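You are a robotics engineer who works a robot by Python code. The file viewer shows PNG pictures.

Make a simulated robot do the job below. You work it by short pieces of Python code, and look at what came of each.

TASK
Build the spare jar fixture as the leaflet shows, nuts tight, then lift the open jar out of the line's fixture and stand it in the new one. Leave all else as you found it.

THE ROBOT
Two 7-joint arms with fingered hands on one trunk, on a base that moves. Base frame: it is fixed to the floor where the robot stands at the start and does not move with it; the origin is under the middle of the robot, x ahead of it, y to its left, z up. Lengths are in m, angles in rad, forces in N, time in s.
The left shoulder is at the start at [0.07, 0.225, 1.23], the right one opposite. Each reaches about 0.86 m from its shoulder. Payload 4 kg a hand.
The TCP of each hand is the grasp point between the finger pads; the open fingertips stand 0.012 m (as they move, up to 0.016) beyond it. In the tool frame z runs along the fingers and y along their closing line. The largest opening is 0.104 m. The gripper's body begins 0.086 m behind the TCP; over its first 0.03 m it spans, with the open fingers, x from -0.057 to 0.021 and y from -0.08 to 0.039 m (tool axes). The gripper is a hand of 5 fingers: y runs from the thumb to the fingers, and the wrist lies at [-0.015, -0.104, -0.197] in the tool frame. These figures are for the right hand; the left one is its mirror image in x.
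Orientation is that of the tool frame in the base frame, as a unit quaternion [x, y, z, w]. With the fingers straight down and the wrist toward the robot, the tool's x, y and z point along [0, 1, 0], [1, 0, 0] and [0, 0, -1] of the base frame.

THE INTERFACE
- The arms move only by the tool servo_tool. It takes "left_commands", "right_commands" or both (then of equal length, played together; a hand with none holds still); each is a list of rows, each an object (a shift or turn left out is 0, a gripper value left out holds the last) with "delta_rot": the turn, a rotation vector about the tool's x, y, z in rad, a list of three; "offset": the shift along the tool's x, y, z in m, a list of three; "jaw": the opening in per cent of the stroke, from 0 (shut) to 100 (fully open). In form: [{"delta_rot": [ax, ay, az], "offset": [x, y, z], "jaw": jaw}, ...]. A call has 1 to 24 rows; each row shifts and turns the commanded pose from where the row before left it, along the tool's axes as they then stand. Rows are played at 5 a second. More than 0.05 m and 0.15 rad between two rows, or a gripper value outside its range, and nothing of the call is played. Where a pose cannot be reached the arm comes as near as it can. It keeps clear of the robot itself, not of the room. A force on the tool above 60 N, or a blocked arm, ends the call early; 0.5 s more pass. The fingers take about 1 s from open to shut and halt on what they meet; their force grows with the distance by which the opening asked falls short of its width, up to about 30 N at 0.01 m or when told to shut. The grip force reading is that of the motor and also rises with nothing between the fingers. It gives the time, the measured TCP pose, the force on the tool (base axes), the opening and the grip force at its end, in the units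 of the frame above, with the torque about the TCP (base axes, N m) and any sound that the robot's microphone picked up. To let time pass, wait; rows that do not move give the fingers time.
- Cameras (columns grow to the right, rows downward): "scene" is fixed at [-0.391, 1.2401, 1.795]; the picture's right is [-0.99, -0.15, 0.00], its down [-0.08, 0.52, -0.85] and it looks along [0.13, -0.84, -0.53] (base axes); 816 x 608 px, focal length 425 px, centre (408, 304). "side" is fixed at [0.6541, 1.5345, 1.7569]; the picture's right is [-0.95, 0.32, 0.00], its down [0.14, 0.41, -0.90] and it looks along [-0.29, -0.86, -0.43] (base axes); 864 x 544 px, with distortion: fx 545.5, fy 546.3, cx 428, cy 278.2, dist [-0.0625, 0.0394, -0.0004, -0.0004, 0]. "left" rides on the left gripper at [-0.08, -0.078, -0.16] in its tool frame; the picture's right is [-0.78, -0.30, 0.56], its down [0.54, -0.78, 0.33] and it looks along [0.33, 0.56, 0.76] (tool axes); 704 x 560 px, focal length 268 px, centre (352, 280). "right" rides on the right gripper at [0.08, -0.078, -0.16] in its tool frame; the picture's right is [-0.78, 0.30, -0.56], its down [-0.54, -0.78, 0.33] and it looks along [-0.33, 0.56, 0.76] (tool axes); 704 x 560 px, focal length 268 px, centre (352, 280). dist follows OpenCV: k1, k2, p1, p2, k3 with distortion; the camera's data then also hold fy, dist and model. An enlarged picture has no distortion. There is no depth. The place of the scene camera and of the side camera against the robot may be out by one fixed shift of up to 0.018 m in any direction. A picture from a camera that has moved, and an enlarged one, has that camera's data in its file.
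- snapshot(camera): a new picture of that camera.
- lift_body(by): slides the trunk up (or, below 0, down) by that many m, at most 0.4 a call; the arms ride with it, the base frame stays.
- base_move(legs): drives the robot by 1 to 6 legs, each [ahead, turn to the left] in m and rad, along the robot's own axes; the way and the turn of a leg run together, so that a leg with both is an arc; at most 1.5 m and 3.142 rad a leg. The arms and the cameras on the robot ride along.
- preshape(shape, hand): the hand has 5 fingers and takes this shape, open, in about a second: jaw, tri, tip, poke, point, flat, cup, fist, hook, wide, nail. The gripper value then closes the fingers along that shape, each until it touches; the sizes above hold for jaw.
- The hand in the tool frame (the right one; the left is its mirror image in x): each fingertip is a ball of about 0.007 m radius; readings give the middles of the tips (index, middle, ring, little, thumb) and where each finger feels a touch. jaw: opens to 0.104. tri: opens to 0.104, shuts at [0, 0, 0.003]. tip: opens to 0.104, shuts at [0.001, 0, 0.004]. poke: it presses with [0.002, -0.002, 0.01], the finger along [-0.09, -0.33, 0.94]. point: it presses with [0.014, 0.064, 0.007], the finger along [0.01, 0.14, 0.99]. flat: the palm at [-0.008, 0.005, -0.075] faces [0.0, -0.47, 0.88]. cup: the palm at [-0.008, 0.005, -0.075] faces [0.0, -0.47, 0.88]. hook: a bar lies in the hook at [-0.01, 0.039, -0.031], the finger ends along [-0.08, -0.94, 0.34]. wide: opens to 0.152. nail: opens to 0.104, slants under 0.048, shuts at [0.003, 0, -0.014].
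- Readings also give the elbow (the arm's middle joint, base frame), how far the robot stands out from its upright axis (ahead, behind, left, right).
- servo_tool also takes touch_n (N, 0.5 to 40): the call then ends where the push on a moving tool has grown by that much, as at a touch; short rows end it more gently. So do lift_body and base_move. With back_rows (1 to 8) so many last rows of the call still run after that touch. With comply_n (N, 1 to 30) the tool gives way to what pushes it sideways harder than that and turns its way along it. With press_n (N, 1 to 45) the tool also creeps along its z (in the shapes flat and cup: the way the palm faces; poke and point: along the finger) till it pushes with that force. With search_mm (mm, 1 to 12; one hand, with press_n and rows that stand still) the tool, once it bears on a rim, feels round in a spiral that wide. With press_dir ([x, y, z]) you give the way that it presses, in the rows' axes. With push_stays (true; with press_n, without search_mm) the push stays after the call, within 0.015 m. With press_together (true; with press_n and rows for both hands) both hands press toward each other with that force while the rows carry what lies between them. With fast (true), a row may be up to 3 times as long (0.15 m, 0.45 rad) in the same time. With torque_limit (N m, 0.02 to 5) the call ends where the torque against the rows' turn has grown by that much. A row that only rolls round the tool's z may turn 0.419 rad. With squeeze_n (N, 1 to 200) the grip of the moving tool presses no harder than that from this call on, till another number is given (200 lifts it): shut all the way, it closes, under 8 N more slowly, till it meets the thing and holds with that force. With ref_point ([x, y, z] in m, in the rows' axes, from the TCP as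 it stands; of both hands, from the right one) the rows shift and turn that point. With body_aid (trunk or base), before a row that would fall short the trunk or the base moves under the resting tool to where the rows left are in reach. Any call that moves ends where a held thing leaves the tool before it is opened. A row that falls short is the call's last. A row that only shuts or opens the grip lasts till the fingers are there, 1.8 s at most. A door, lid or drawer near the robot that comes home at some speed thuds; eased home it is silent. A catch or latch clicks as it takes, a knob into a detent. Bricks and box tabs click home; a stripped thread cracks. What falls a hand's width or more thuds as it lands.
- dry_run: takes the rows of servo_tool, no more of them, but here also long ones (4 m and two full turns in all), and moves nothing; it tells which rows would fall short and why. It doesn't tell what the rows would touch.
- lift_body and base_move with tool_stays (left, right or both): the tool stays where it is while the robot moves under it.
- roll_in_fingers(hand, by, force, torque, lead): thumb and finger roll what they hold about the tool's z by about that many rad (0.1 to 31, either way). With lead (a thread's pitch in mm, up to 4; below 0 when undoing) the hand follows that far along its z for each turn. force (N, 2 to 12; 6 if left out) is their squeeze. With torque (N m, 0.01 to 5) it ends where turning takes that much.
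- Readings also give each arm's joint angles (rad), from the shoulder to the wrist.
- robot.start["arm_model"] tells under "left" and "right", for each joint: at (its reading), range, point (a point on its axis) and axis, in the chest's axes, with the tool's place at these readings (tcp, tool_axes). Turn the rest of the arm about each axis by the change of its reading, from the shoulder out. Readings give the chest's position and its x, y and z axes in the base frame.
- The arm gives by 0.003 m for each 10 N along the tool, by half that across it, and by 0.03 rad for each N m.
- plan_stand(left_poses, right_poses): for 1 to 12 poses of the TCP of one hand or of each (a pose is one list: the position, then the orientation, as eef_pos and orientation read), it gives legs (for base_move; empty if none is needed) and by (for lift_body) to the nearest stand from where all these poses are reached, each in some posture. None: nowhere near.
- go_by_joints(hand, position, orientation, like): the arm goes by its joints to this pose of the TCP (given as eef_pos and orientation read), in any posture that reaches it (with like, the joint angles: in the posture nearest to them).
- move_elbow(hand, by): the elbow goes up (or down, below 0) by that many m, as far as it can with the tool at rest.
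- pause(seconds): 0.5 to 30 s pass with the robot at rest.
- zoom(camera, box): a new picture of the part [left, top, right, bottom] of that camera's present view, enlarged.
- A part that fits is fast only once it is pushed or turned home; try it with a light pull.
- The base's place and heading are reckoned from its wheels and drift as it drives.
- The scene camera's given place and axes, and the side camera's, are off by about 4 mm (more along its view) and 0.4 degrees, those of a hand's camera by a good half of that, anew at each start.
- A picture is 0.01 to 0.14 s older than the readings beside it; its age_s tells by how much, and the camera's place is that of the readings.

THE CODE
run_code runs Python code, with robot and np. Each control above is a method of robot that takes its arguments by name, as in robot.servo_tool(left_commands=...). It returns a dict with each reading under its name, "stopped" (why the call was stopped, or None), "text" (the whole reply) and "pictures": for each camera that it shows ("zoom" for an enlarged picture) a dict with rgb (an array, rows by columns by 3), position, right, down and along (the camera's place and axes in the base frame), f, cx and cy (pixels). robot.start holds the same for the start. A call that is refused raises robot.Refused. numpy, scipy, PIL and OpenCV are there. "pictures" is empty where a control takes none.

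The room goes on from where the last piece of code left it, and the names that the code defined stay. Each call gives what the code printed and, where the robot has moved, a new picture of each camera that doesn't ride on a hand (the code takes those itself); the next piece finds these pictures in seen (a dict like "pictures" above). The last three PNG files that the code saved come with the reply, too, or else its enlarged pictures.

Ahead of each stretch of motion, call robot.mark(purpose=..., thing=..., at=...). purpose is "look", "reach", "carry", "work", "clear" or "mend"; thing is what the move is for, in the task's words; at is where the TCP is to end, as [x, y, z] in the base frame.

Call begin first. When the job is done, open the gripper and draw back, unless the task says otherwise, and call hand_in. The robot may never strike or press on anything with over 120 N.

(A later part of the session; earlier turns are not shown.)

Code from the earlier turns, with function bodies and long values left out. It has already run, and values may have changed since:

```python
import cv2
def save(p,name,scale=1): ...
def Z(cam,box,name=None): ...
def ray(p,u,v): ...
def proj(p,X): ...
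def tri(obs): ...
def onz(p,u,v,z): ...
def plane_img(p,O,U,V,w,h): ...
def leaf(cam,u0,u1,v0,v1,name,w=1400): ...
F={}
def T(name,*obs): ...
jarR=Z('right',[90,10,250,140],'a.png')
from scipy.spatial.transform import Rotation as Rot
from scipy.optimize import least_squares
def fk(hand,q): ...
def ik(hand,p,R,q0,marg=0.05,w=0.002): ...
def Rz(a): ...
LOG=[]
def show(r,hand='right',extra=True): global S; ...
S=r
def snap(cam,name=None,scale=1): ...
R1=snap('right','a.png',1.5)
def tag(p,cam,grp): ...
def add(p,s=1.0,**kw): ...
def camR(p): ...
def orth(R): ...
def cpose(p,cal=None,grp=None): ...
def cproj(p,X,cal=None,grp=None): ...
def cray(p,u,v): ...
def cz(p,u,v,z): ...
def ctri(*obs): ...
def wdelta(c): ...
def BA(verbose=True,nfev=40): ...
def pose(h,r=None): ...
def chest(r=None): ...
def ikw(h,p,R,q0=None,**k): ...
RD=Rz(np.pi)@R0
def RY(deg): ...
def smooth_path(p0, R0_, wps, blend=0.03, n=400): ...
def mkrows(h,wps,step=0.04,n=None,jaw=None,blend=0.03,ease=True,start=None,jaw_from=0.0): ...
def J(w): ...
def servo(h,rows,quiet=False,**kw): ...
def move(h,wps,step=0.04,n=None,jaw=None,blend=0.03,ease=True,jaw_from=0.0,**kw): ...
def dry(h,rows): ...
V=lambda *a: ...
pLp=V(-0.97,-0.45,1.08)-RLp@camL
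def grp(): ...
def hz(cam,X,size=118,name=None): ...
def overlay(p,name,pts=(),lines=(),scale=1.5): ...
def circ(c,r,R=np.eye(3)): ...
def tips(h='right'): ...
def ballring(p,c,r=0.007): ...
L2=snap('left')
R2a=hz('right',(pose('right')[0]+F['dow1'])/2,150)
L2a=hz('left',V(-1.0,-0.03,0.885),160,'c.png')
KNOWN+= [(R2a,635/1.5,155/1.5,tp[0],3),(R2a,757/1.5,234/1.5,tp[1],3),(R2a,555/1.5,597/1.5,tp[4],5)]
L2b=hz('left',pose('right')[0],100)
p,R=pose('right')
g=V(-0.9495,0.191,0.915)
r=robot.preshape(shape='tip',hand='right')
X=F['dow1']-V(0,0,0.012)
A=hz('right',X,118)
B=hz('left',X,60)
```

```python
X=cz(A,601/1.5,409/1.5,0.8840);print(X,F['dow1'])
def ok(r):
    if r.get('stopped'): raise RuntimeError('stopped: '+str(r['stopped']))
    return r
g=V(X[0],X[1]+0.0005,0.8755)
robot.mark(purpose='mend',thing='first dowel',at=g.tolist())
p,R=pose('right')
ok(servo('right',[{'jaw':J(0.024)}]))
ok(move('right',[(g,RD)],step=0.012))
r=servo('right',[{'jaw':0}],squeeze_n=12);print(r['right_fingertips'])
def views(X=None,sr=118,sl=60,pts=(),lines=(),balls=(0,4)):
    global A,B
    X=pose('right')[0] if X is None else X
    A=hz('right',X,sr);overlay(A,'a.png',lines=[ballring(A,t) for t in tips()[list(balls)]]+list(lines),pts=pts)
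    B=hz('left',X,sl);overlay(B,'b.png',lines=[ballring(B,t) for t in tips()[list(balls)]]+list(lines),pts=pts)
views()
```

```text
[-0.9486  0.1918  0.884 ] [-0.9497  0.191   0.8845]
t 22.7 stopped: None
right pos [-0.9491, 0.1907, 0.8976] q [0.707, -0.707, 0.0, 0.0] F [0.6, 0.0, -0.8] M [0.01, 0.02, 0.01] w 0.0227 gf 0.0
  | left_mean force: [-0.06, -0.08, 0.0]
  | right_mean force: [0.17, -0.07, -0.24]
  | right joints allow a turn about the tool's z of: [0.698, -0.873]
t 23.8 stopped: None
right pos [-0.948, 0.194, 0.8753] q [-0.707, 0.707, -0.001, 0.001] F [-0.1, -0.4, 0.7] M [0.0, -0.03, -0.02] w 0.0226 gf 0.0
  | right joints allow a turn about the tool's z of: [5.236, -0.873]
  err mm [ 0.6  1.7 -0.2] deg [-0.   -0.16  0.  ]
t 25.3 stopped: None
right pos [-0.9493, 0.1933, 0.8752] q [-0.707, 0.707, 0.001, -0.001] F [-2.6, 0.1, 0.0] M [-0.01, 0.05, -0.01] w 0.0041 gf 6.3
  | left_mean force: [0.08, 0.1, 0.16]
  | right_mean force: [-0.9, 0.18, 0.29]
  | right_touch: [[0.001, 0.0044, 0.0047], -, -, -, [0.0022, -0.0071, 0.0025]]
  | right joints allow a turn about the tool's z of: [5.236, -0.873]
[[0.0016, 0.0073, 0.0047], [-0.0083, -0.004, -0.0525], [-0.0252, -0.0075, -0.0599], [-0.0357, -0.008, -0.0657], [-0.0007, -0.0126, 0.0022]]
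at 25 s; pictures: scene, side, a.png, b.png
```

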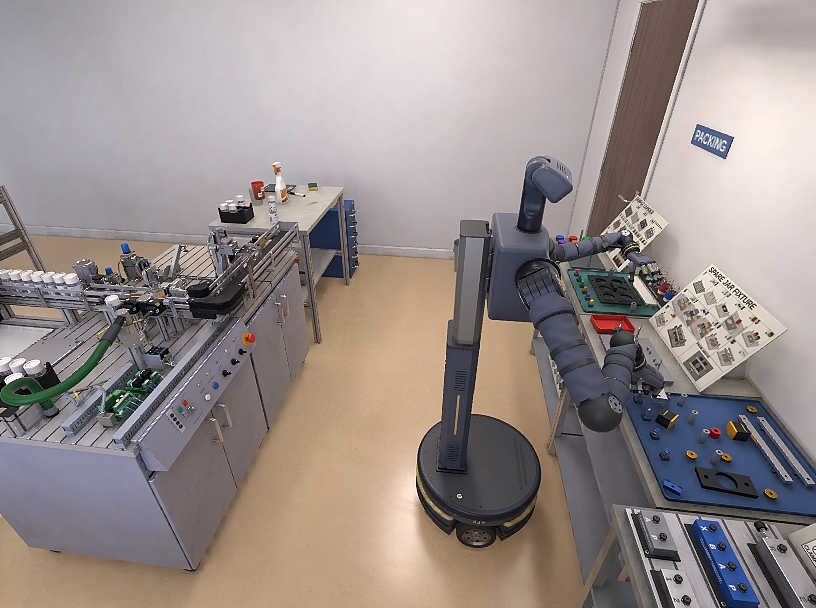

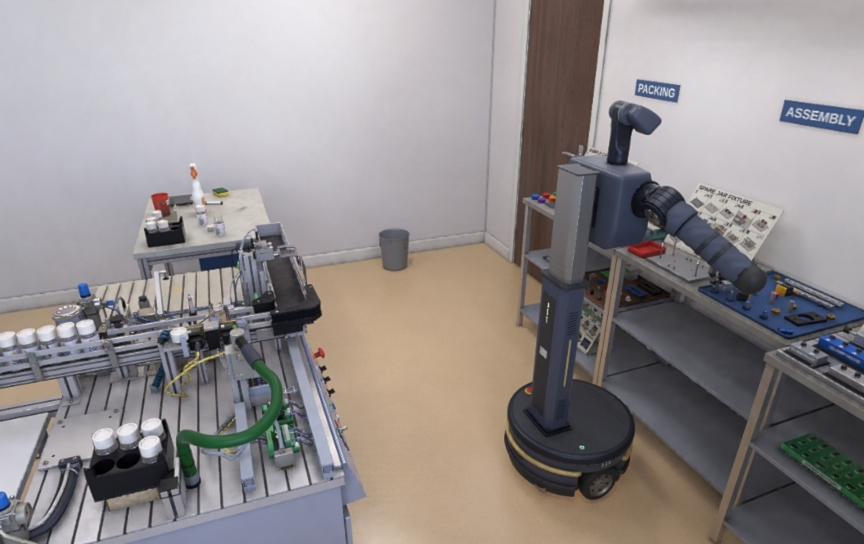

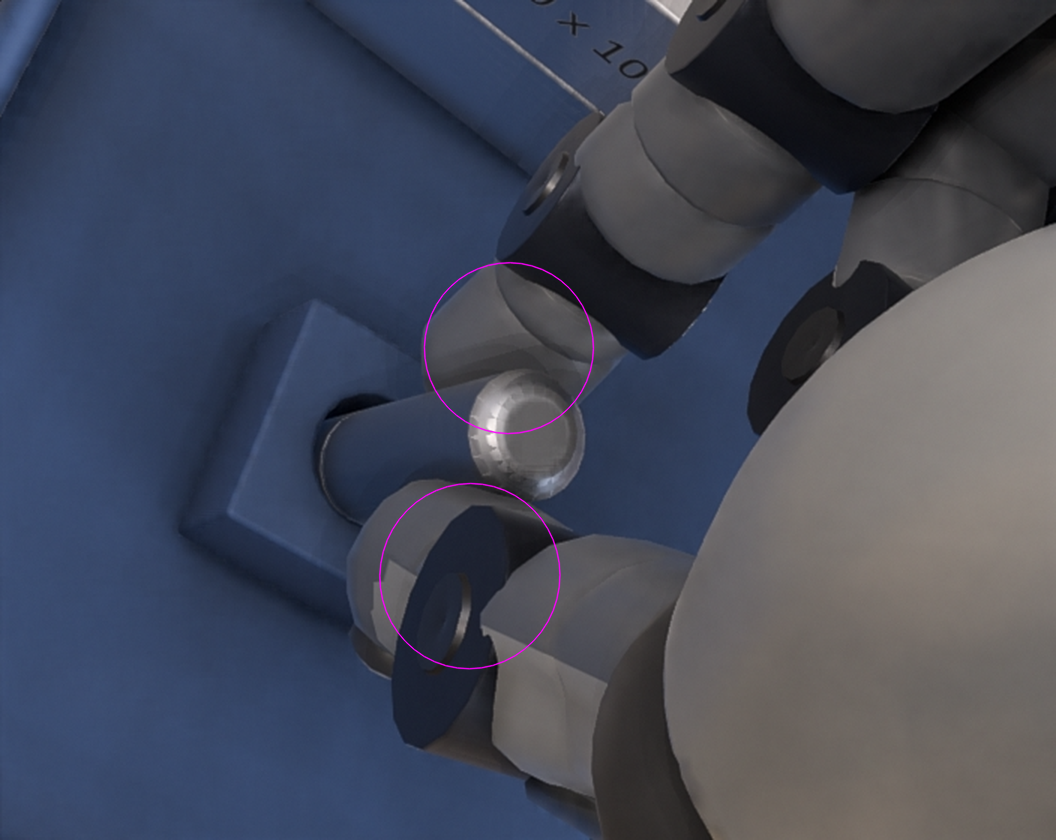

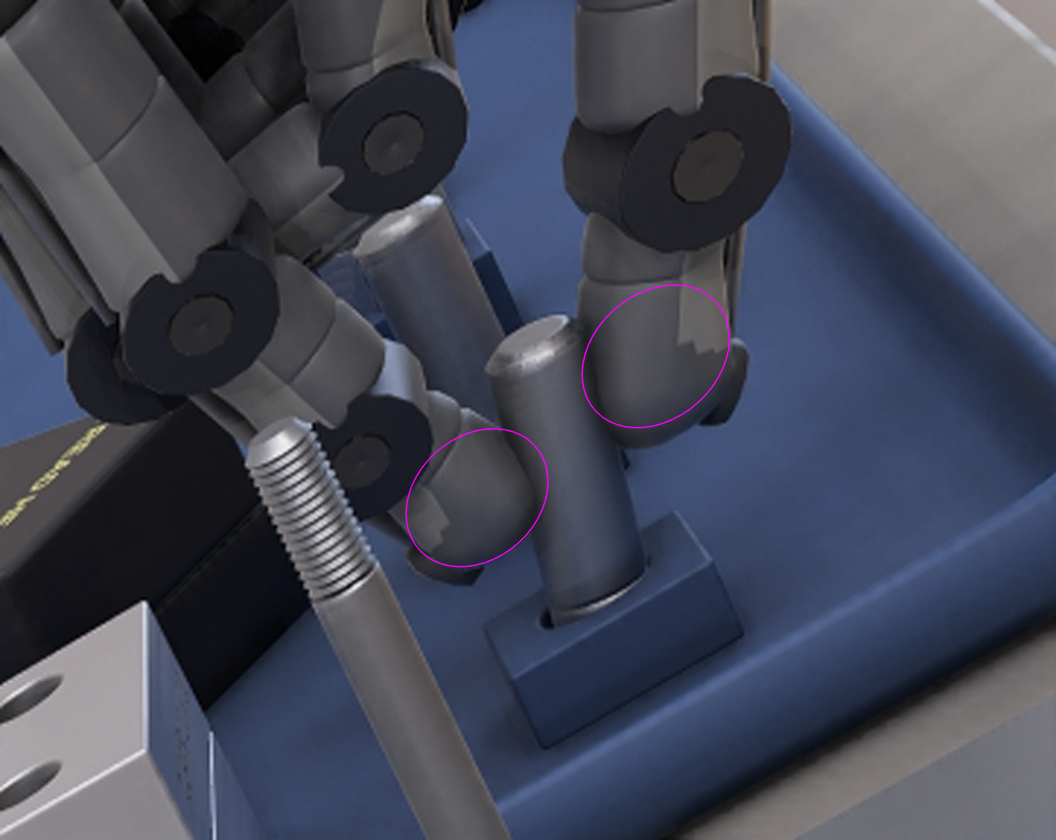

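```python
p,R=pose('right');X=p+R@V(-0.02,0.0,-0.04)
H1=hz('scene',X,70);H2=hz('side',X,70);H3=hz('left',X,110)
for H,n in ((H1,'a.png'),(H2,'b.png'),(H3,'c.png')): overlay(H,n,lines=[ballring(H,t) for t in tips()],scale=1.25)
```

```text
at 25 s; pictures: a.png, b.png, c.png
```

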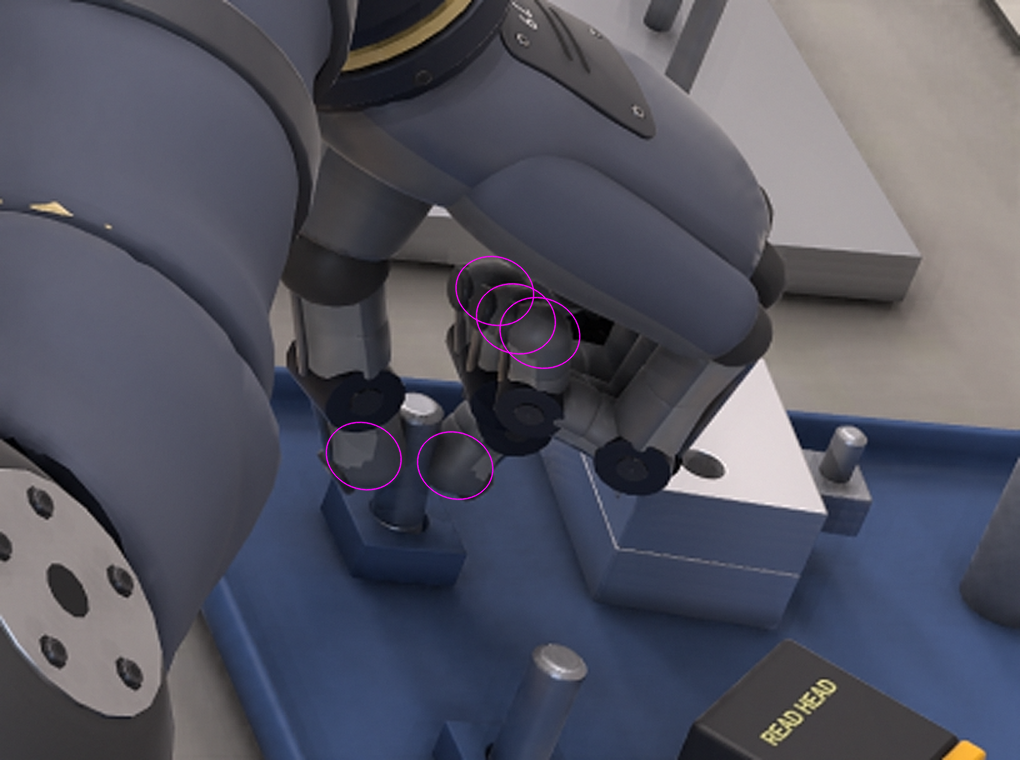

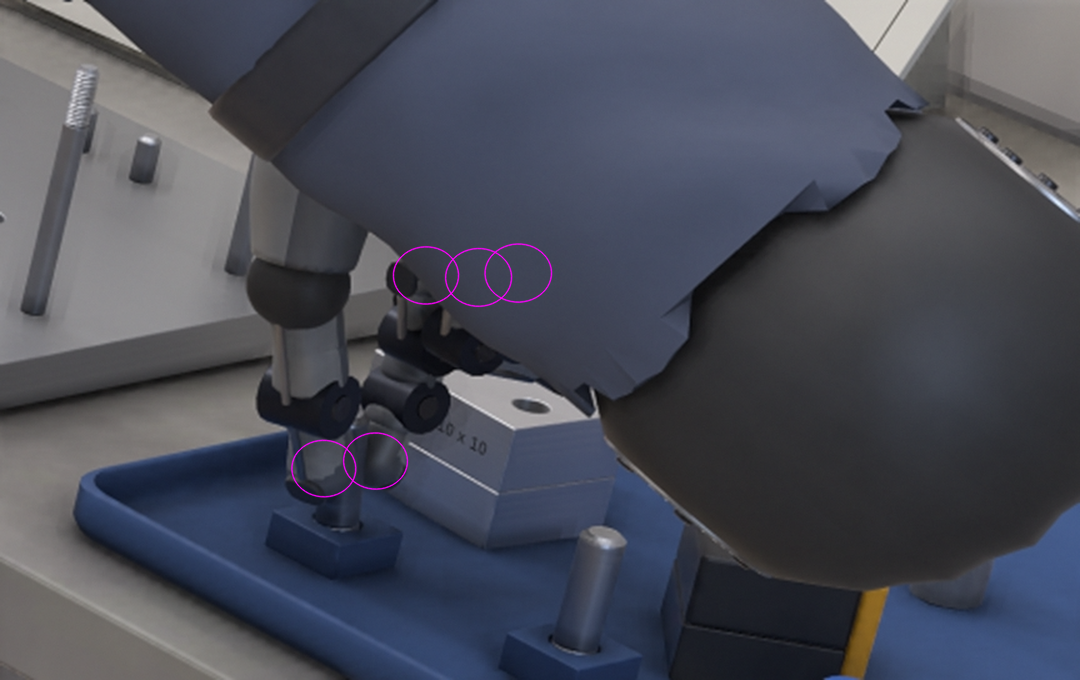

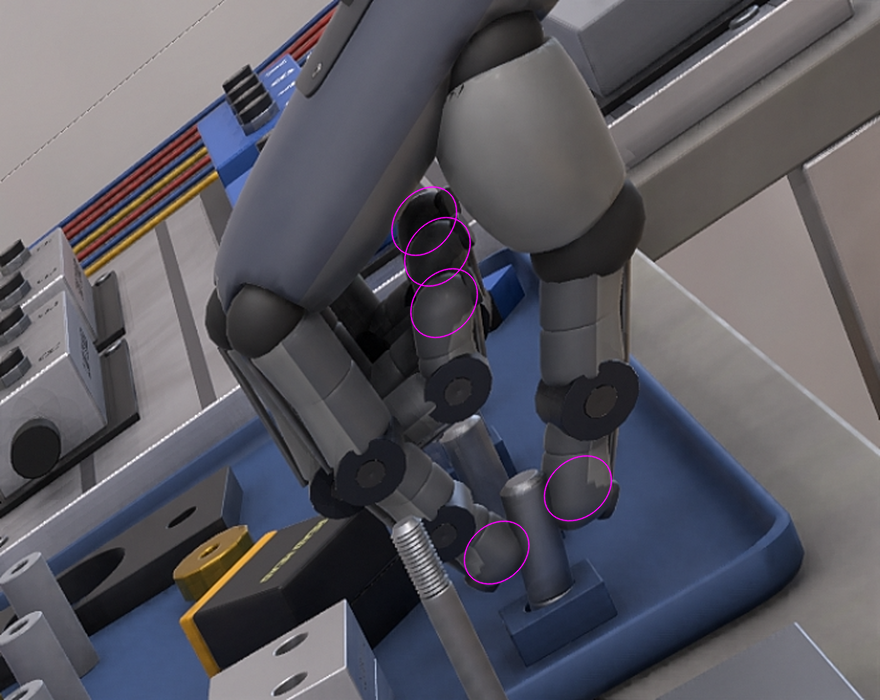

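```python
def ontool(P,u,v,x,s=1.25):
    p,R=pose('right');o,d=cray(P,u/s,v/s);o=R.T@(o-p);d=R.T@d
    return o+d*(x-o[0])/d[0]
for n,P,u,v,x in [('lit PIP',H1,633,465,-0.049),('lit DIP',H1,530,412,-0.045),('lit MCP',H1,745,340,-0.046),('mid DIP',H3,460,390,-0.002),('mid PIP',H3,335,490,-0.002),('idx PIP',H3,370,473,0.014),('idx DIP',H3,445,535,0.010),('idx MCP',H3,265,320,0.012),('th IP',H3,600,398,0.010),('th IP',H1,365,400,-0.006),('th MCP',H3,590,232,0.004),('th MCP',H1,335,268,0.004)]:
    print(n,ontool(P,u,v,x))
X,e=ctri((H3,590/1.25,232/1.25),(H1,335/1.25,268/1.25),(H2,298/1.25,285/1.25));print(R.T@(X-p),e)
```

```text
lit PIP [-0.049   0.0115 -0.0445]
lit DIP [-0.045  -0.0091 -0.0526]
lit MCP [-0.046   0.0242 -0.077 ]
mid DIP [-0.002   0.0002 -0.0341]
mid PIP [-0.002   0.0315 -0.0302]
idx PIP [ 0.014   0.0233 -0.0333]
idx DIP [ 0.01    0.0152 -0.0087]
idx MCP [ 0.012   0.0288 -0.078 ]
th IP [ 0.01   -0.0227 -0.0172]
th IP [-0.006  -0.0193 -0.0179]
th MCP [ 0.004  -0.0332 -0.0498]
th MCP [ 0.004  -0.0294 -0.0446]
[ 0.0007 -0.0329 -0.0492] [0.0006 0.0018 0.0016]
at 25 s; pictures: none, as the robot has not moved
```

```python
p,R=pose('right')
g=V(F['holeL'][0],F['holeL'][1],0.895)
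robot.mark(purpose='carry',thing='first dowel',at=[g[0],g[1],0.875])
ok(move('right',[(p+V(0,0,0.014),RD)],step=0.008))
print(S['right_fingertips'])
wp=[(V(p[0],p[1],0.975),RD),(V(g[0],g[1]+0.04,0.975),RD),(g,RD)]
rows=mkrows('right',wp,step=0.04,blend=0.035);dry('right',rows)
views(pose('right')[0]-V(0,0,0.01))
```

```text
t 26.4 stopped: None
right pos [-0.9474, 0.1924, 0.8881] q [0.707, -0.707, 0.001, -0.001] F [-0.4, -0.5, 0.2] M [-0.01, 0.01, 0.0] w 0.003 gf 5.1
  | right_touch: [[0.0011, 0.0026, 0.0057], -, -, -, [0.0021, -0.0067, 0.0031]]
  | right joints allow a turn about the tool's z of: [0.698, -0.873]
  err mm [ 1.9 -0.9 -1.1] deg [-0.   -0.16  0.  ]
[[0.0016, 0.0073, 0.0047], [-0.0078, -0.003, -0.0576], [-0.0248, -0.0046, -0.0651], [-0.0371, -0.0065, -0.0705], [0.0001, -0.0131, 0.0032]]
every row is in reach
right fingertips at the last pose, as now bent (base frame): [[-1.013, -0.073, 0.891], [-1.002, -0.064, 0.954], [-1.0, -0.047, 0.961], [-0.999, -0.035, 0.966], [-0.992, -0.072, 0.893]]
at 26 s; pictures: scene, side, a.png, b.png
```

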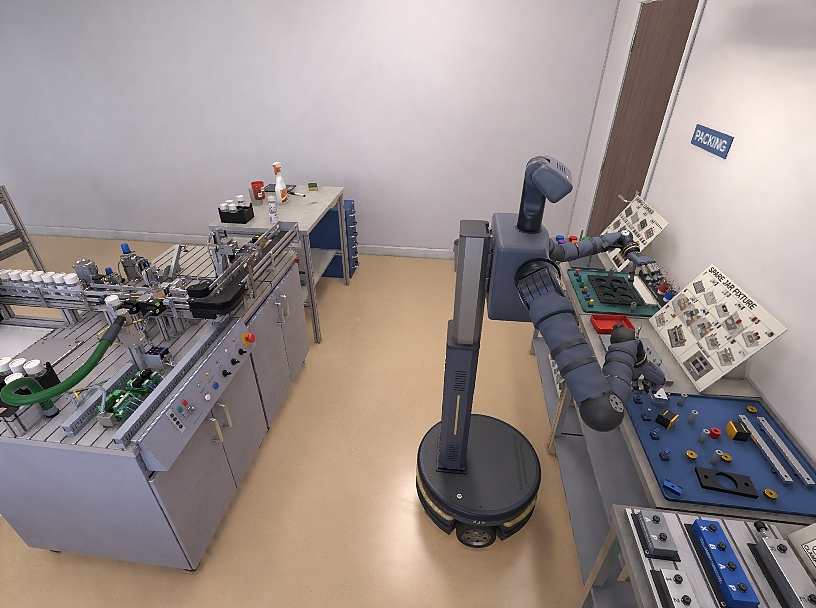

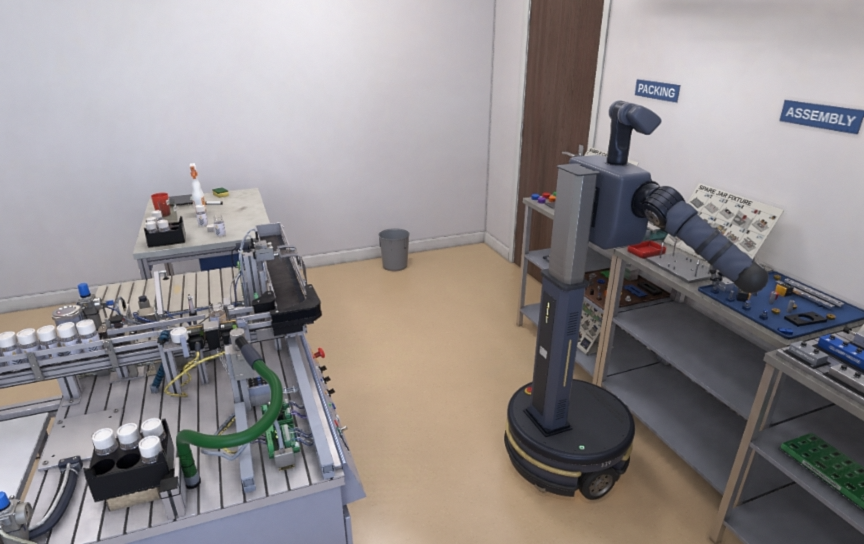

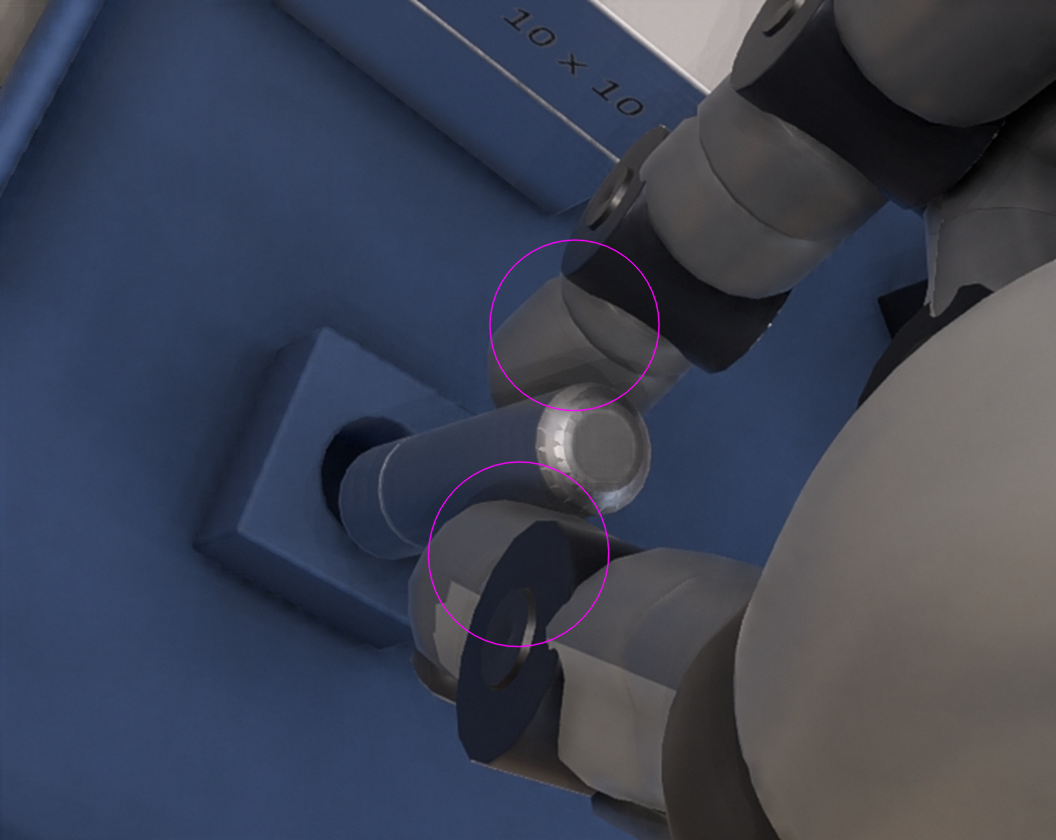

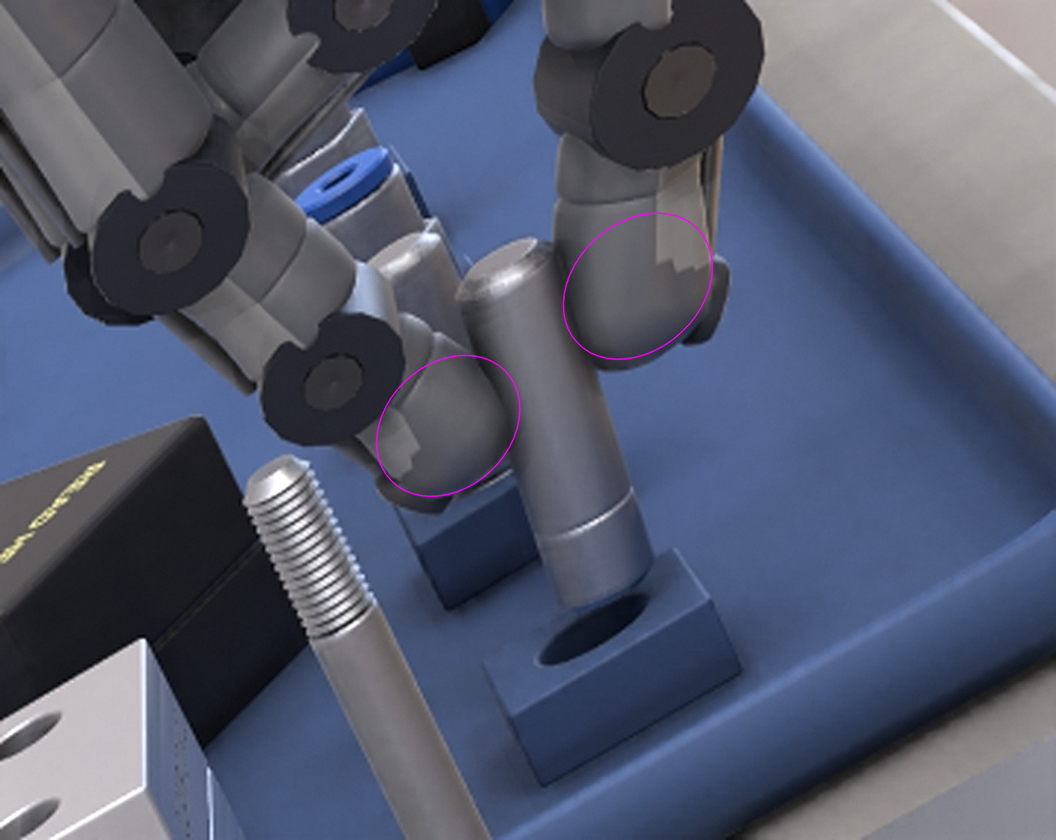

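```python
p,R=pose('right')
print('cam in tool',R.T@(np.array(A['position'])-p), R.T@camR(A))
print('R2a',[ (Rot.from_quat(LOG[1]['right_orientation']).as_matrix().T@(np.array(R2a['position'])-np.array(LOG[1]['right_eef_pos'])))])
print('R1',R1['position'])
for i in range(2):
    q=snap('right');print(q['position'],q['along'])
    q=snap('left');print(q['position'],q['along'])
print(A['position'],A['along'],B['position'],L2a['position'],L2b['position'],L2['position'])
r0=robot.start;Rr=Rot.from_quat(r0['right_orientation']).as_matrix()
print(Rr.T@(np.array(jarR['position'])-np.array(r0['right_eef_pos'])),Rr.T@camR(jarR))
```

```text
cam in tool [ 0.0793 -0.0796 -0.1582] [[-0.777  -0.5339 -0.3335]
 [ 0.295  -0.7768  0.5564]
 [-0.556   0.3339  0.761 ]]
R2a [array([ 0.0804, -0.076 , -0.1585])]
R1 [-0.9767  0.2037  1.259 ]
[-0.8682  0.1131  1.0465] [-0.5542  0.3335 -0.7626]
[-0.9679 -0.4522  1.0797] [-0.5852  0.7179 -0.377 ]
[-0.8682  0.1131  1.0465] [-0.5542  0.3335 -0.7626]
[-0.9679 -0.4522  1.0797] [-0.5852  0.7179 -0.377 ]
[-0.8682  0.1131  1.0465] [-0.5542  0.3335 -0.7626] [-0.9679 -0.4522  1.0797] [-0.9689 -0.4518  1.0807] [-0.9689 -0.4518  1.0807] [-0.9689 -0.4518  1.0807]
[ 0.0788 -0.0787 -0.1592] [[-0.7761 -0.5358 -0.3326]
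 [ 0.2983 -0.7766  0.5548]
 [-0.5556  0.3314  0.7626]]
at 26 s; pictures: none, as the robot has not moved
```

```python
Lp=np.array([l['left_eef_pos'] for l in LOG[1:]]);print(Lp,Lp.mean(0),Lp.std(0))
print(np.array([l['left_orientation'] for l in LOG[1:]]))
print(np.array([l['chest position'] for l in LOG[1:]]))
print(pLp)
Ln=snap('left')
def gray(p): return cv2.GaussianBlur(cv2.cvtColor(np.asarray(p['rgb']).astype(np.uint8),cv2.COLOR_RGB2GRAY),(0,0),0.8).astype(np.float32)
for (x0,y0,x1,y1) in [(330,170,430,330),(470,220,700,360),(380,380,700,560)]:
    w=np.eye(2,3,dtype=np.float32)
    cc,w=cv2.findTransformECC(gray(L2)[y0:y1,x0:x1],gray(Ln)[y0:y1,x0:x1],w,cv2.MOTION_TRANSLATION,(3,100,1e-6));print(cc,w[:,2])
```

```text
[[-1.0907 -0.3369  0.9799]
 [-1.0909 -0.3369  0.9798]
 [-1.0916 -0.3372  0.9811]
 [-1.0918 -0.3372  0.981 ]
 [-1.0919 -0.3372  0.9809]
 [-1.0919 -0.3373  0.9809]
 [-1.0919 -0.3373  0.9809]
 [-1.0921 -0.3372  0.9808]
 [-1.0919 -0.3372  0.9809]] [-1.0916 -0.3372  0.9807] [0.0005 0.0001 0.0005]
[[-0.151  0.954  0.257 -0.042]
 [-0.15   0.954  0.257 -0.041]
 [-0.151  0.954  0.257 -0.042]
 [-0.151  0.954  0.257 -0.042]
 [-0.151  0.954  0.257 -0.042]
 [-0.151  0.954  0.257 -0.042]
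 [-0.151  0.954  0.257 -0.042]
 [-0.151  0.954  0.257 -0.041]
 [-0.151  0.954  0.257 -0.042]]
[[-0.5136 -0.0006  1.2308]
 [-0.5138 -0.0006  1.2308]
 [-0.5139  0.0003  1.23  ]
 [-0.516   0.001   1.2295]
 [-0.516   0.0009  1.2295]
 [-0.516   0.0009  1.2295]
 [-0.5161  0.0008  1.2295]
 [-0.5164  0.0009  1.2295]
 [-0.516   0.0009  1.2295]]
[-1.0917 -0.3344  0.9804]
0.9976617370252389 [-0.028   0.2008]
0.9858044987949472 [-0.1809  0.4089]
0.9946770657931502 [-0.0821  0.3497]
at 26 s; pictures: none, as the robot has not moved
```

```python
camRt=V(0.08,-0.078,-0.16);CR=orth(np.array([[-0.7765,0.2975,-0.5556],[-0.5355,-0.7767,0.3320],[-0.3328,0.5552,0.7622]]).T)
def implied(P):
    R=orth(camR(P))@CR.T;return np.array(P['position'])-R@camRt,R
pi_,Ri_=implied(R2a);ft=np.array(LOG[1]['right_fingertips'])@Ri_.T+pi_
KNOWN[:]=[(R2a,635/1.5,155/1.5,ft[0],4),(R2a,757/1.5,234/1.5,ft[1],4),(R2a,555/1.5,597/1.5,ft[4],7)]
BA(False);print(F['dow1'],F['holeL'],F['holeR'])
EST={'p':None,'R':None,'v':1.0,'vr':1.0,'cam':None}
def rawpose(h,r): return np.array(r[h+'_eef_pos'],float),Rot.from_quat(r[h+'_orientation']).as_matrix()
def kupd(p,R,v=0.0007**2,vr=0.0015**2):
    if EST['p'] is None: EST.update(p=p,R=R,v=v,vr=vr);return
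    if np.linalg.norm(p-EST['p'])>0.003: EST['v']=1.0
    d=Rot.from_matrix(EST['R'].T@R).as_rotvec()
    if np.linalg.norm(d)>0.006: EST['vr']=1.0
    k=EST['v']/(EST['v']+v);EST['p']=EST['p']+k*(p-EST['p']);EST['v']*=1-k
    k=EST['vr']/(EST['vr']+vr);EST['R']=EST['R']@Rot.from_rotvec(k*d).as_matrix();EST['vr']*=1-k
def camupd():
    q=robot.snapshot(camera='right')['pictures']['right']
    key=tuple(q['position'])
    if key!=EST['cam']: kupd(*implied(q));EST['cam']=key
def pose(h,r=None):
    if h=='right' and r is None: return EST['p'].copy(),EST['R'].copy()
    return rawpose(h,r or S)
def after(r,rows=None,free=False):
    if rows is not None and free and not r.get('stopped'):
        p,R=EST['p'],EST['R'];L=0
        for w in rows:
            o=np.array(w.get('offset',[0,0,0]),float);p=p+R@o;R=R@Rot.from_rotvec(w.get('delta_rot',[0,0,0])).as_matrix();L+=np.linalg.norm(o)
        EST.update(p=p,R=R);EST['v']+=(0.0003+0.003*L)**2;EST['vr']+=0.002**2
    else: EST['v']=1.0;EST['vr']=1.0
    kupd(*rawpose('right',r));camupd()
def servo(h,rows,**kw):
    for i in range(0,len(rows),24):
        r=robot.servo_tool(**{h+'_commands':rows[i:i+24]},**kw)
        after(r,rows[i:i+24] if h=='right' else [],free=not(set(kw)&{'press_n','comply_n','search_mm','ref_point'}))
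        if r.get('stopped'): break
    show(r,h);return r
def show(r,hand='right',extra=True):
    global S
    S=r;LOG.append({k:v for k,v in r.items() if k!='pictures'})
    for h in ([hand] if hand!='both' else ['left','right']):
        print('t',r.get('time'),h,'pos',pose(h)[0],'F',r.get(h+'_mean force',r[h+'_ft_force']),'M',r[h+'_moment'],'w',r[h+'_gripper_width'],'gf',r[h+'_grip_force'])
    known=('time','left_','right_','trunk travel','robot x','stands out','chest ','right joints allow','left joints allow')
    for l in r['text'].split('\n'):
        if not l.startswith(known) or 'touch' in l: print('  |',l)
    if r.get('stopped') and r['stopped'] not in r['text']: print('  | stopped',r['stopped'])
kupd(*rawpose('right',S));camupd()
LREF={'g':gray(L2),'on':True}
def hz(cam,X,size=118,name=None):
    p0=snap(cam);sh=np.zeros(2)
    def fix(p):
        if cam=='right':
            p['position']=EST['p']+EST['R']@camRt;p['R']=EST['R']@CR;tag(p,cam,'R%d'%len(LOG))
        elif cam=='left' and LREF['on']:
            p['position']=L2a['position'];p['R']=L2a['R'];tag(p,cam,L2a['grp']);k=p['f']/267.5;p['cx']+=sh[0]*k;p['cy']+=sh[1]*k
        else: tag(p,cam,cam if cam!='left' else 'L%d'%len(LOG))
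    if cam=='left' and LREF['on']:
        ss=[]
        for (x0,y0,x1,y1) in [(360,200,425,330),(480,250,700,360)]:
            try:
                cc,w=cv2.findTransformECC(LREF['g'][y0:y1,x0:x1],gray(p0)[y0:y1,x0:x1],np.eye(2,3,dtype=np.float32),cv2.MOTION_TRANSLATION,(3,100,1e-6))
                if cc>0.9: ss.append(w[:,2])
            except Exception as e: pass
        if ss: sh=np.mean(ss,0)
    fix(p0)
    u,v=cproj(p0,X) if len(X)==3 else X
    H,W=p0['rgb'].shape[:2];w=size;h=size*H/W
    l=min(max(u-w/2,0),W-w);t=min(max(v-h/2,0),H-h)
    p=Z(cam,[int(round(l)),int(round(t)),int(round(l+w)),int(round(t+h))]);fix(p)
    if name: save(p,name)
    return p
def refix(P):
    P['position']=EST['p']+EST['R']@camRt;P['R']=EST['R']@CR
def dline(o,d,c,a):
    n=np.cross(d,a);return abs((c-o)@n)/np.linalg.norm(n)
def fitcyl(c0,r,pts=(),rings=(),sil=(),tiltsig=0.3,s=1.5):
    # c = top centre; a = axis pointing down. pts:(pic,u,v,depth) rings:(pic,u,v,depth,radius) sil:(pic,u,v[,r])
    def ax(x): a=V(x[3],x[4],-1);return a/np.linalg.norm(a)
    def f(x):
        c=x[:3];a=ax(x);res=[]
        for P,u,v,d in pts:
            o,dd=cray(P,u/s,v/s);e=np.cross(c+a*d-o,dd);res+=list(e)
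        for P,u,v,d,rr in rings:
            o,dd=cray(P,u/s,v/s);cc=c+a*d;e1=np.cross(a,[1,0,0]);e1/=np.linalg.norm(e1);e2=np.cross(a,e1)
            t=np.linspace(0,2*np.pi,1440);Q=cc+rr*(np.outer(np.cos(t),e1)+np.outer(np.sin(t),e2))
            X=o+dd*((cc-o)@a)/(dd@a)
            res.append(np.linalg.norm(np.cross(Q-o,dd),axis=1).min()*np.sign(np.linalg.norm(X-cc)-rr))
        for e in sil:
            o,dd=cray(e[0],e[1]/s,e[2]/s);res.append(dline(o,dd,c,a)-(e[3] if len(e)>3 else r))
        return np.r_[np.array(res)/0.0002,x[3:]/tiltsig,(x[:3]-c0)/0.02]
    o=least_squares(f,np.r_[c0,0,0],x_scale=[1e-3]*3+[0.03]*2,diff_step=None)
    a=ax(o.x);print('top',o.x[:3],'axis',a,'tilt deg',np.degrees(np.arccos(-a[2])).round(2),'res mm',(o.fun[:-5]*0.2).round(2))
    return o.x[:3],a
refix(A);B=hz('left',rawpose('right',S)[0]-V(0,0,0.01),60);overlay(B,'b.png',lines=[ballring(B,t) for t in tips()[[0,4]]])
overlay(A,'a.png',lines=[ballring(A,t) for t in tips()[[0,4]]])
print(pose('right')[0],rawpose('right',S)[0])
```

```text
cost 27.2679417375145 rms 0.6459095583871396 bad [('r1b', 'side', array([-1. , -2.7])), ('known', 'R@-0.8731,0.1101,1.0937', array([1.8, 3. ])), ('known', 'R@-0.8731,0.1101,1.0937', array([ 3.8, -2.6]))]
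left [ 0.0002 -0.0005 -0.0014 -0.0018 -0.0037 -0.0026]
right [ 0.0003  0.0003  0.0003  0.0002  0.0023 -0.0004]
scene [-0.0315 -0.0105  0.0003 -0.0025  0.0247  0.0115]
side [-0.044  -0.0121  0.0177  0.0013  0.0282  0.0146]
drift [-0.0071  0.0009  0.0058 -0.0292]
[-0.9504  0.19    0.8851] [-1.0045 -0.0734  0.8567] [-1.005   0.0185  0.8567]
[-0.9467  0.1928  0.8873] [-0.9474  0.1924  0.8881]
at 26 s; pictures: b.png, a.png
```

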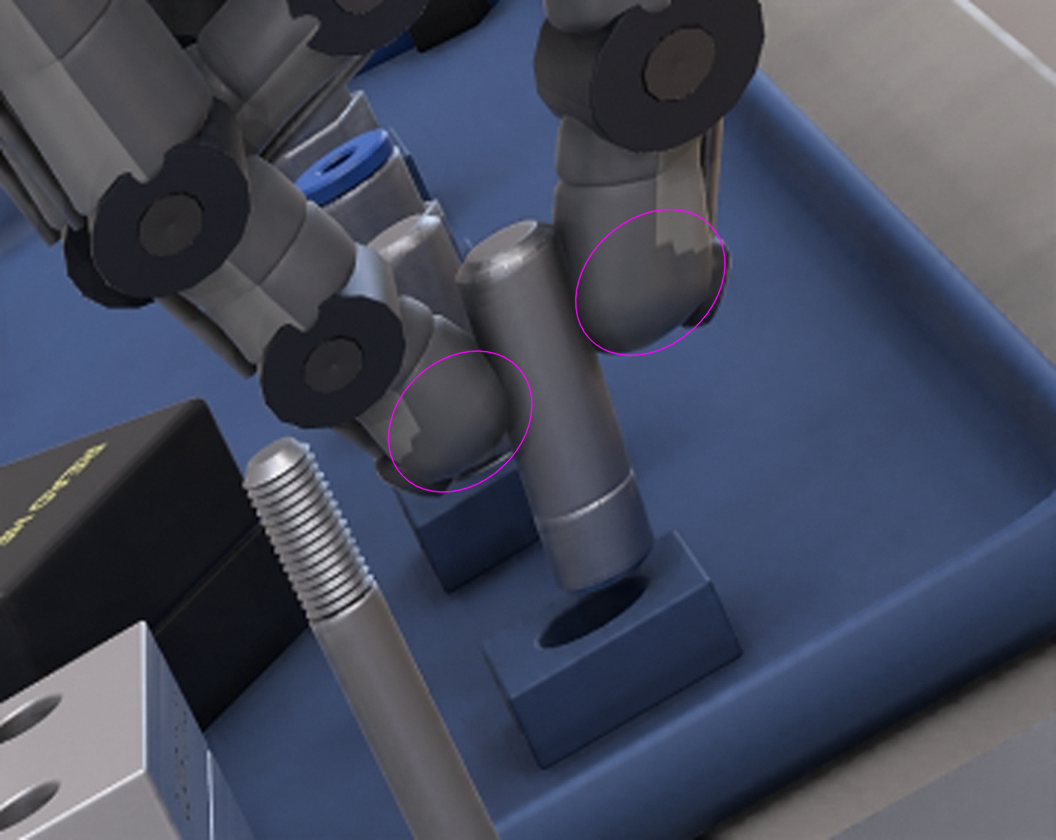

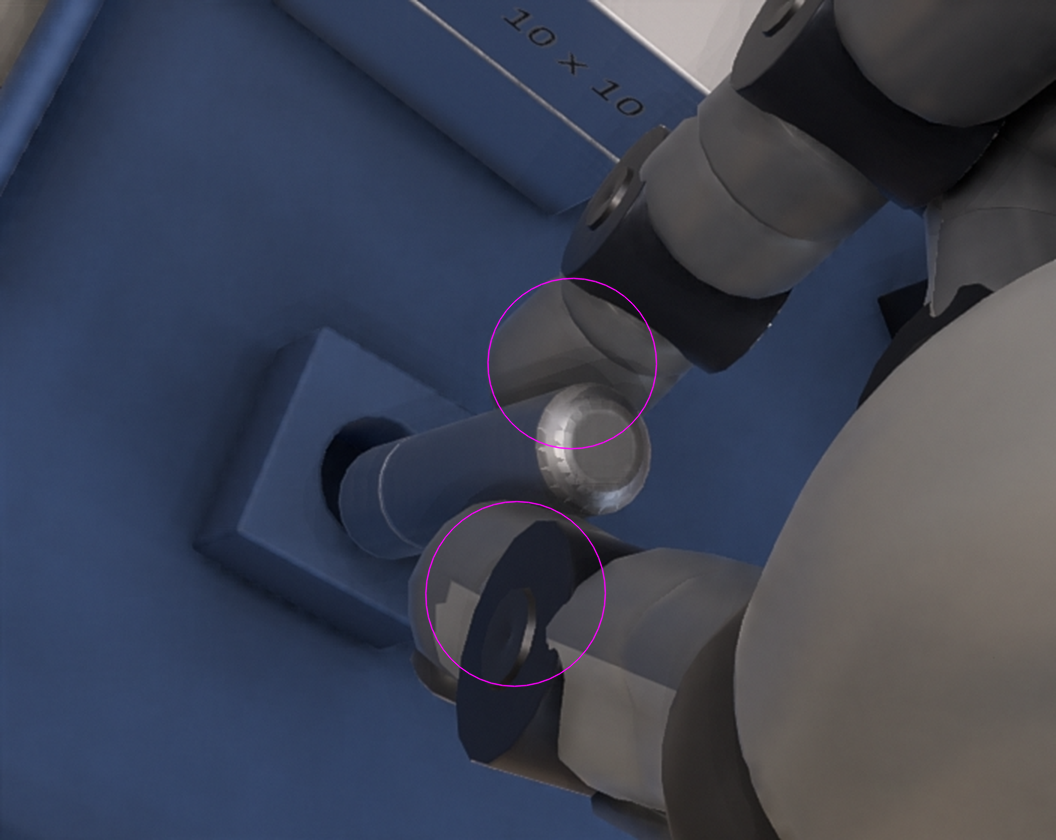

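```python
c,a=fitcyl(pose('right')[0]+V(0,0,0.009),0.005,pts=[(A,604,447,0),(B,508,244,0)],sil=[(B,463,295),(B,541,522),(B,556,572),(B,633,474),(B,653,535),(B,600,375),(A,545,397),(A,411,438),(A,470,418),(A,405,556)])
for P,n in((A,'a.png'),(B,'b.png')):
    Ra=Rot.align_vectors([a],[[0,0,-1]])[0].as_matrix()
    overlay(P,n,lines=[circ(c+a*d,0.005,Ra) for d in (0.0015,0.028,0.0345)],pts=[c])
p,R=pose('right');print('in tool',R.T@(c-p),R.T@a)
```

```text
top [-0.9433  0.1902  0.8965] axis [-0.1059  0.0728 -0.9917] tilt deg 7.38 res mm [-0.58 -0.92 -0.18  0.55  0.05  0.24  0.48 -0.39 -0.39 -0.3  -0.08 -0.69 -0.34  0.02  0.01 -0.07]
in tool [ 0.0025 -0.0034 -0.0092] [-0.0729  0.1076  0.9915]
at 26 s; pictures: a.png, b.png
```

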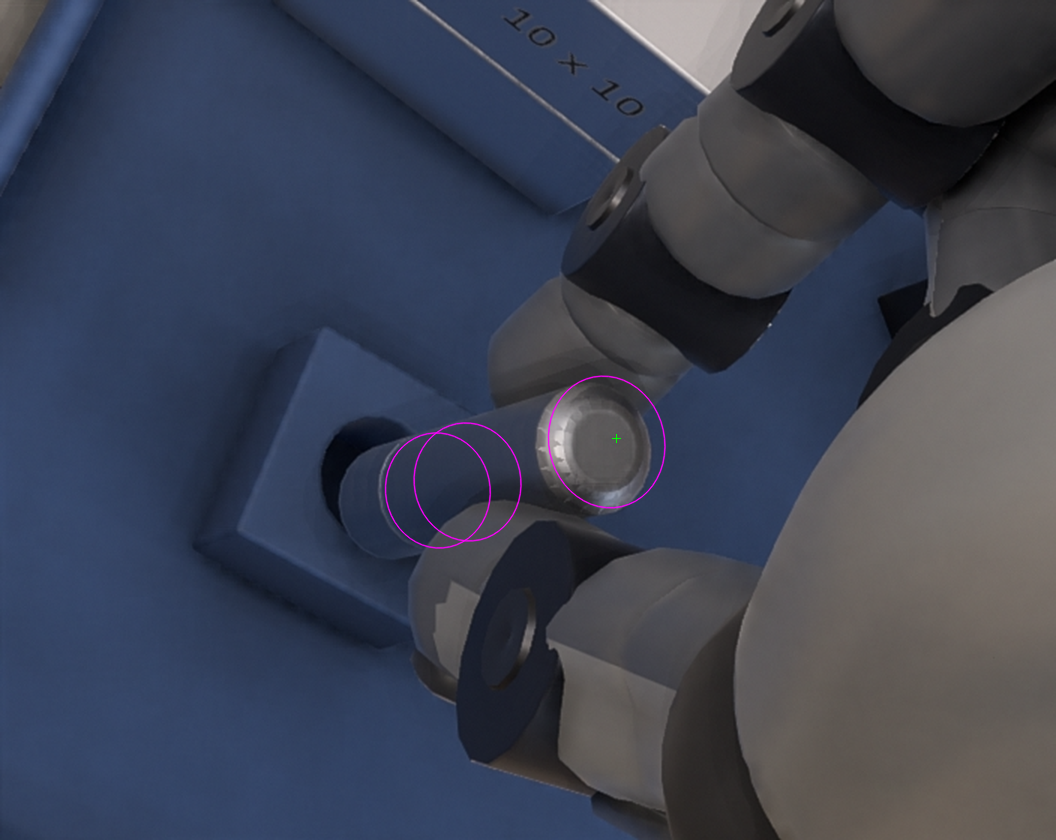

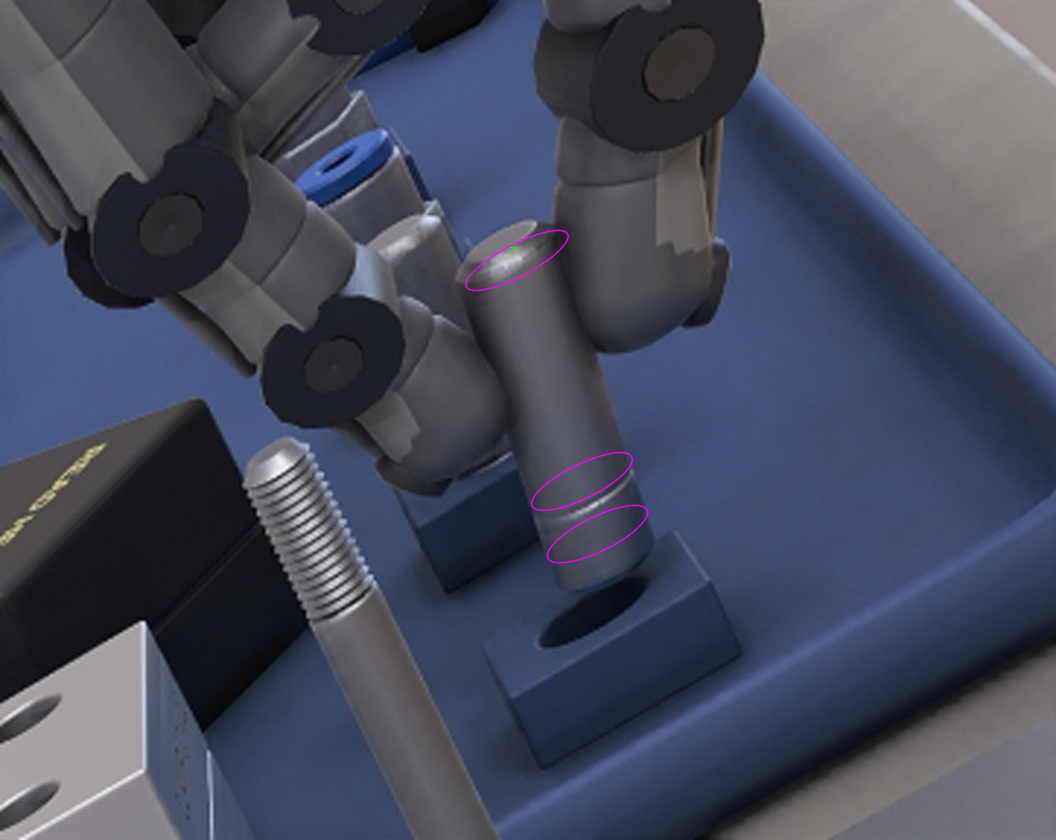

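```python
def fitcyl(c0,r,pts=(),rings=(),sil=(),marks=(),tiltsig=0.3,s=1.5,offsig=0.0012):
    # returns top centre and axis in the left camera's (map) frame and off: true hand place = estimate + off
    def ax(x): a=V(x[3],x[4],-1);return a/np.linalg.norm(a)
    def rr_(P,u,v,x):
        o,dd=cray(P,u/s,v/s);return (o+x[5:8] if P['cam']=='right' else o),dd
    def f(x):
        c=x[:3];a=ax(x);res=[]
        for P,u,v,d in pts:
            o,dd=rr_(P,u,v,x);res+=list(np.cross(c+a*d-o,dd))
        for P,u,v,X in marks:
            o,dd=rr_(P,u,v,x);res+=list(np.cross(X-o,dd))
        for P,u,v,d,rr in rings:
            if isinstance(d,tuple): d=d[0]+x[8]
            o,dd=rr_(P,u,v,x);cc=c+a*d;e1=np.cross(a,[1,0,0]);e1/=np.linalg.norm(e1);e2=np.cross(a,e1)
            t=np.linspace(0,2*np.pi,2880);Q=cc+rr*(np.outer(np.cos(t),e1)+np.outer(np.sin(t),e2))
            X=o+dd*((cc-o)@a)/(dd@a)
            Q=Q[np.linalg.norm(Q-o,axis=1)<np.linalg.norm(cc-o)+0.3*rr]
            D=np.linalg.norm(np.cross(Q-o,dd),axis=1);i=D.argmin();j=i+1 if i+1<len(Q) else i-1
            tn=np.cross(Q[j]-Q[i],dd)*(1 if j>i else -1);tn/=np.linalg.norm(tn)
            res.append((Q[i]-o)@tn if 0<i<len(Q)-1 else D[i])
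        for e in sil:
            o,dd=rr_(e[0],e[1],e[2],x);res.append(dline(o,dd,c,a)-(e[3] if len(e)>3 else r))
        return np.r_[np.array(res)/0.00015,x[3:5]/tiltsig,(x[:3]-c0)/0.02,x[5:8]/offsig,x[8]/0.003]
    o=least_squares(f,np.r_[c0,0,0,0,0,0,0],x_scale=[1e-3]*3+[0.03]*2+[1e-3]*4)
    a=ax(o.x);print('top',o.x[:3],'axis',a,'tilt deg',np.degrees(np.arccos(-a[2])).round(2),'off',o.x[5:8],'dd',o.x[8].round(4),'res mm',(o.fun[:-9]*0.15).round(2))
    return o.x[:3],a,o.x[5:8]
c,a,off=fitcyl(pose('right')[0]+V(0,0,0.009),0.005,pts=[(A,604,447,0),(B,508,244,0)],
 rings=[(A,381,490,(0.03,),0.005),(A,388,458,(0.03,),0.005),(A,392,525,(0.03,),0.005),(B,590,509,(0.03,),0.005),(B,560,519,(0.03,),0.005),(B,620,488,(0.03,),0.005)],
 sil=[(B,463,295),(B,541,522),(B,556,572),(B,633,474),(B,653,535),(B,600,375),(A,545,397),(A,411,438),(A,470,418),(A,405,556)])
p,R=pose('right');p=p+off;ct,at_=R.T@(c-p),R.T@a;print('in tool',ct,at_)
def shiftpic(P,off): 
    Q=dict(P);Q['position']=np.array(P['position'])+off;return Q
Ra=Rot.align_vectors([a],[[0,0,-1]])[0].as_matrix()
for P,n in((shiftpic(A,off),'a.png'),(B,'b.png')):
    overlay(P,n,lines=[circ(c+a*d,0.005,Ra) for d in (0.0015,0.030,0.038)],pts=[c])
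```

```text
top [-0.9437  0.191   0.8969] axis [-0.0909  0.0307 -0.9954] tilt deg 5.51 off [-0.0015  0.0013  0.0009] dd -0.0003 res mm [ 0.01  0.1   0.04 -0.07 -0.07 -0.24 -0.03 -0.09 -0.02 -0.11  0.06  0.11 -0.03 -0.39 -0.28 -0.29 -0.21 -0.46 -0.06 -0.17  0.03 -0.05]
in tool [ 0.003  -0.0044 -0.0087] [-0.0308  0.0926  0.9952]
at 26 s; pictures: a.png, b.png
```

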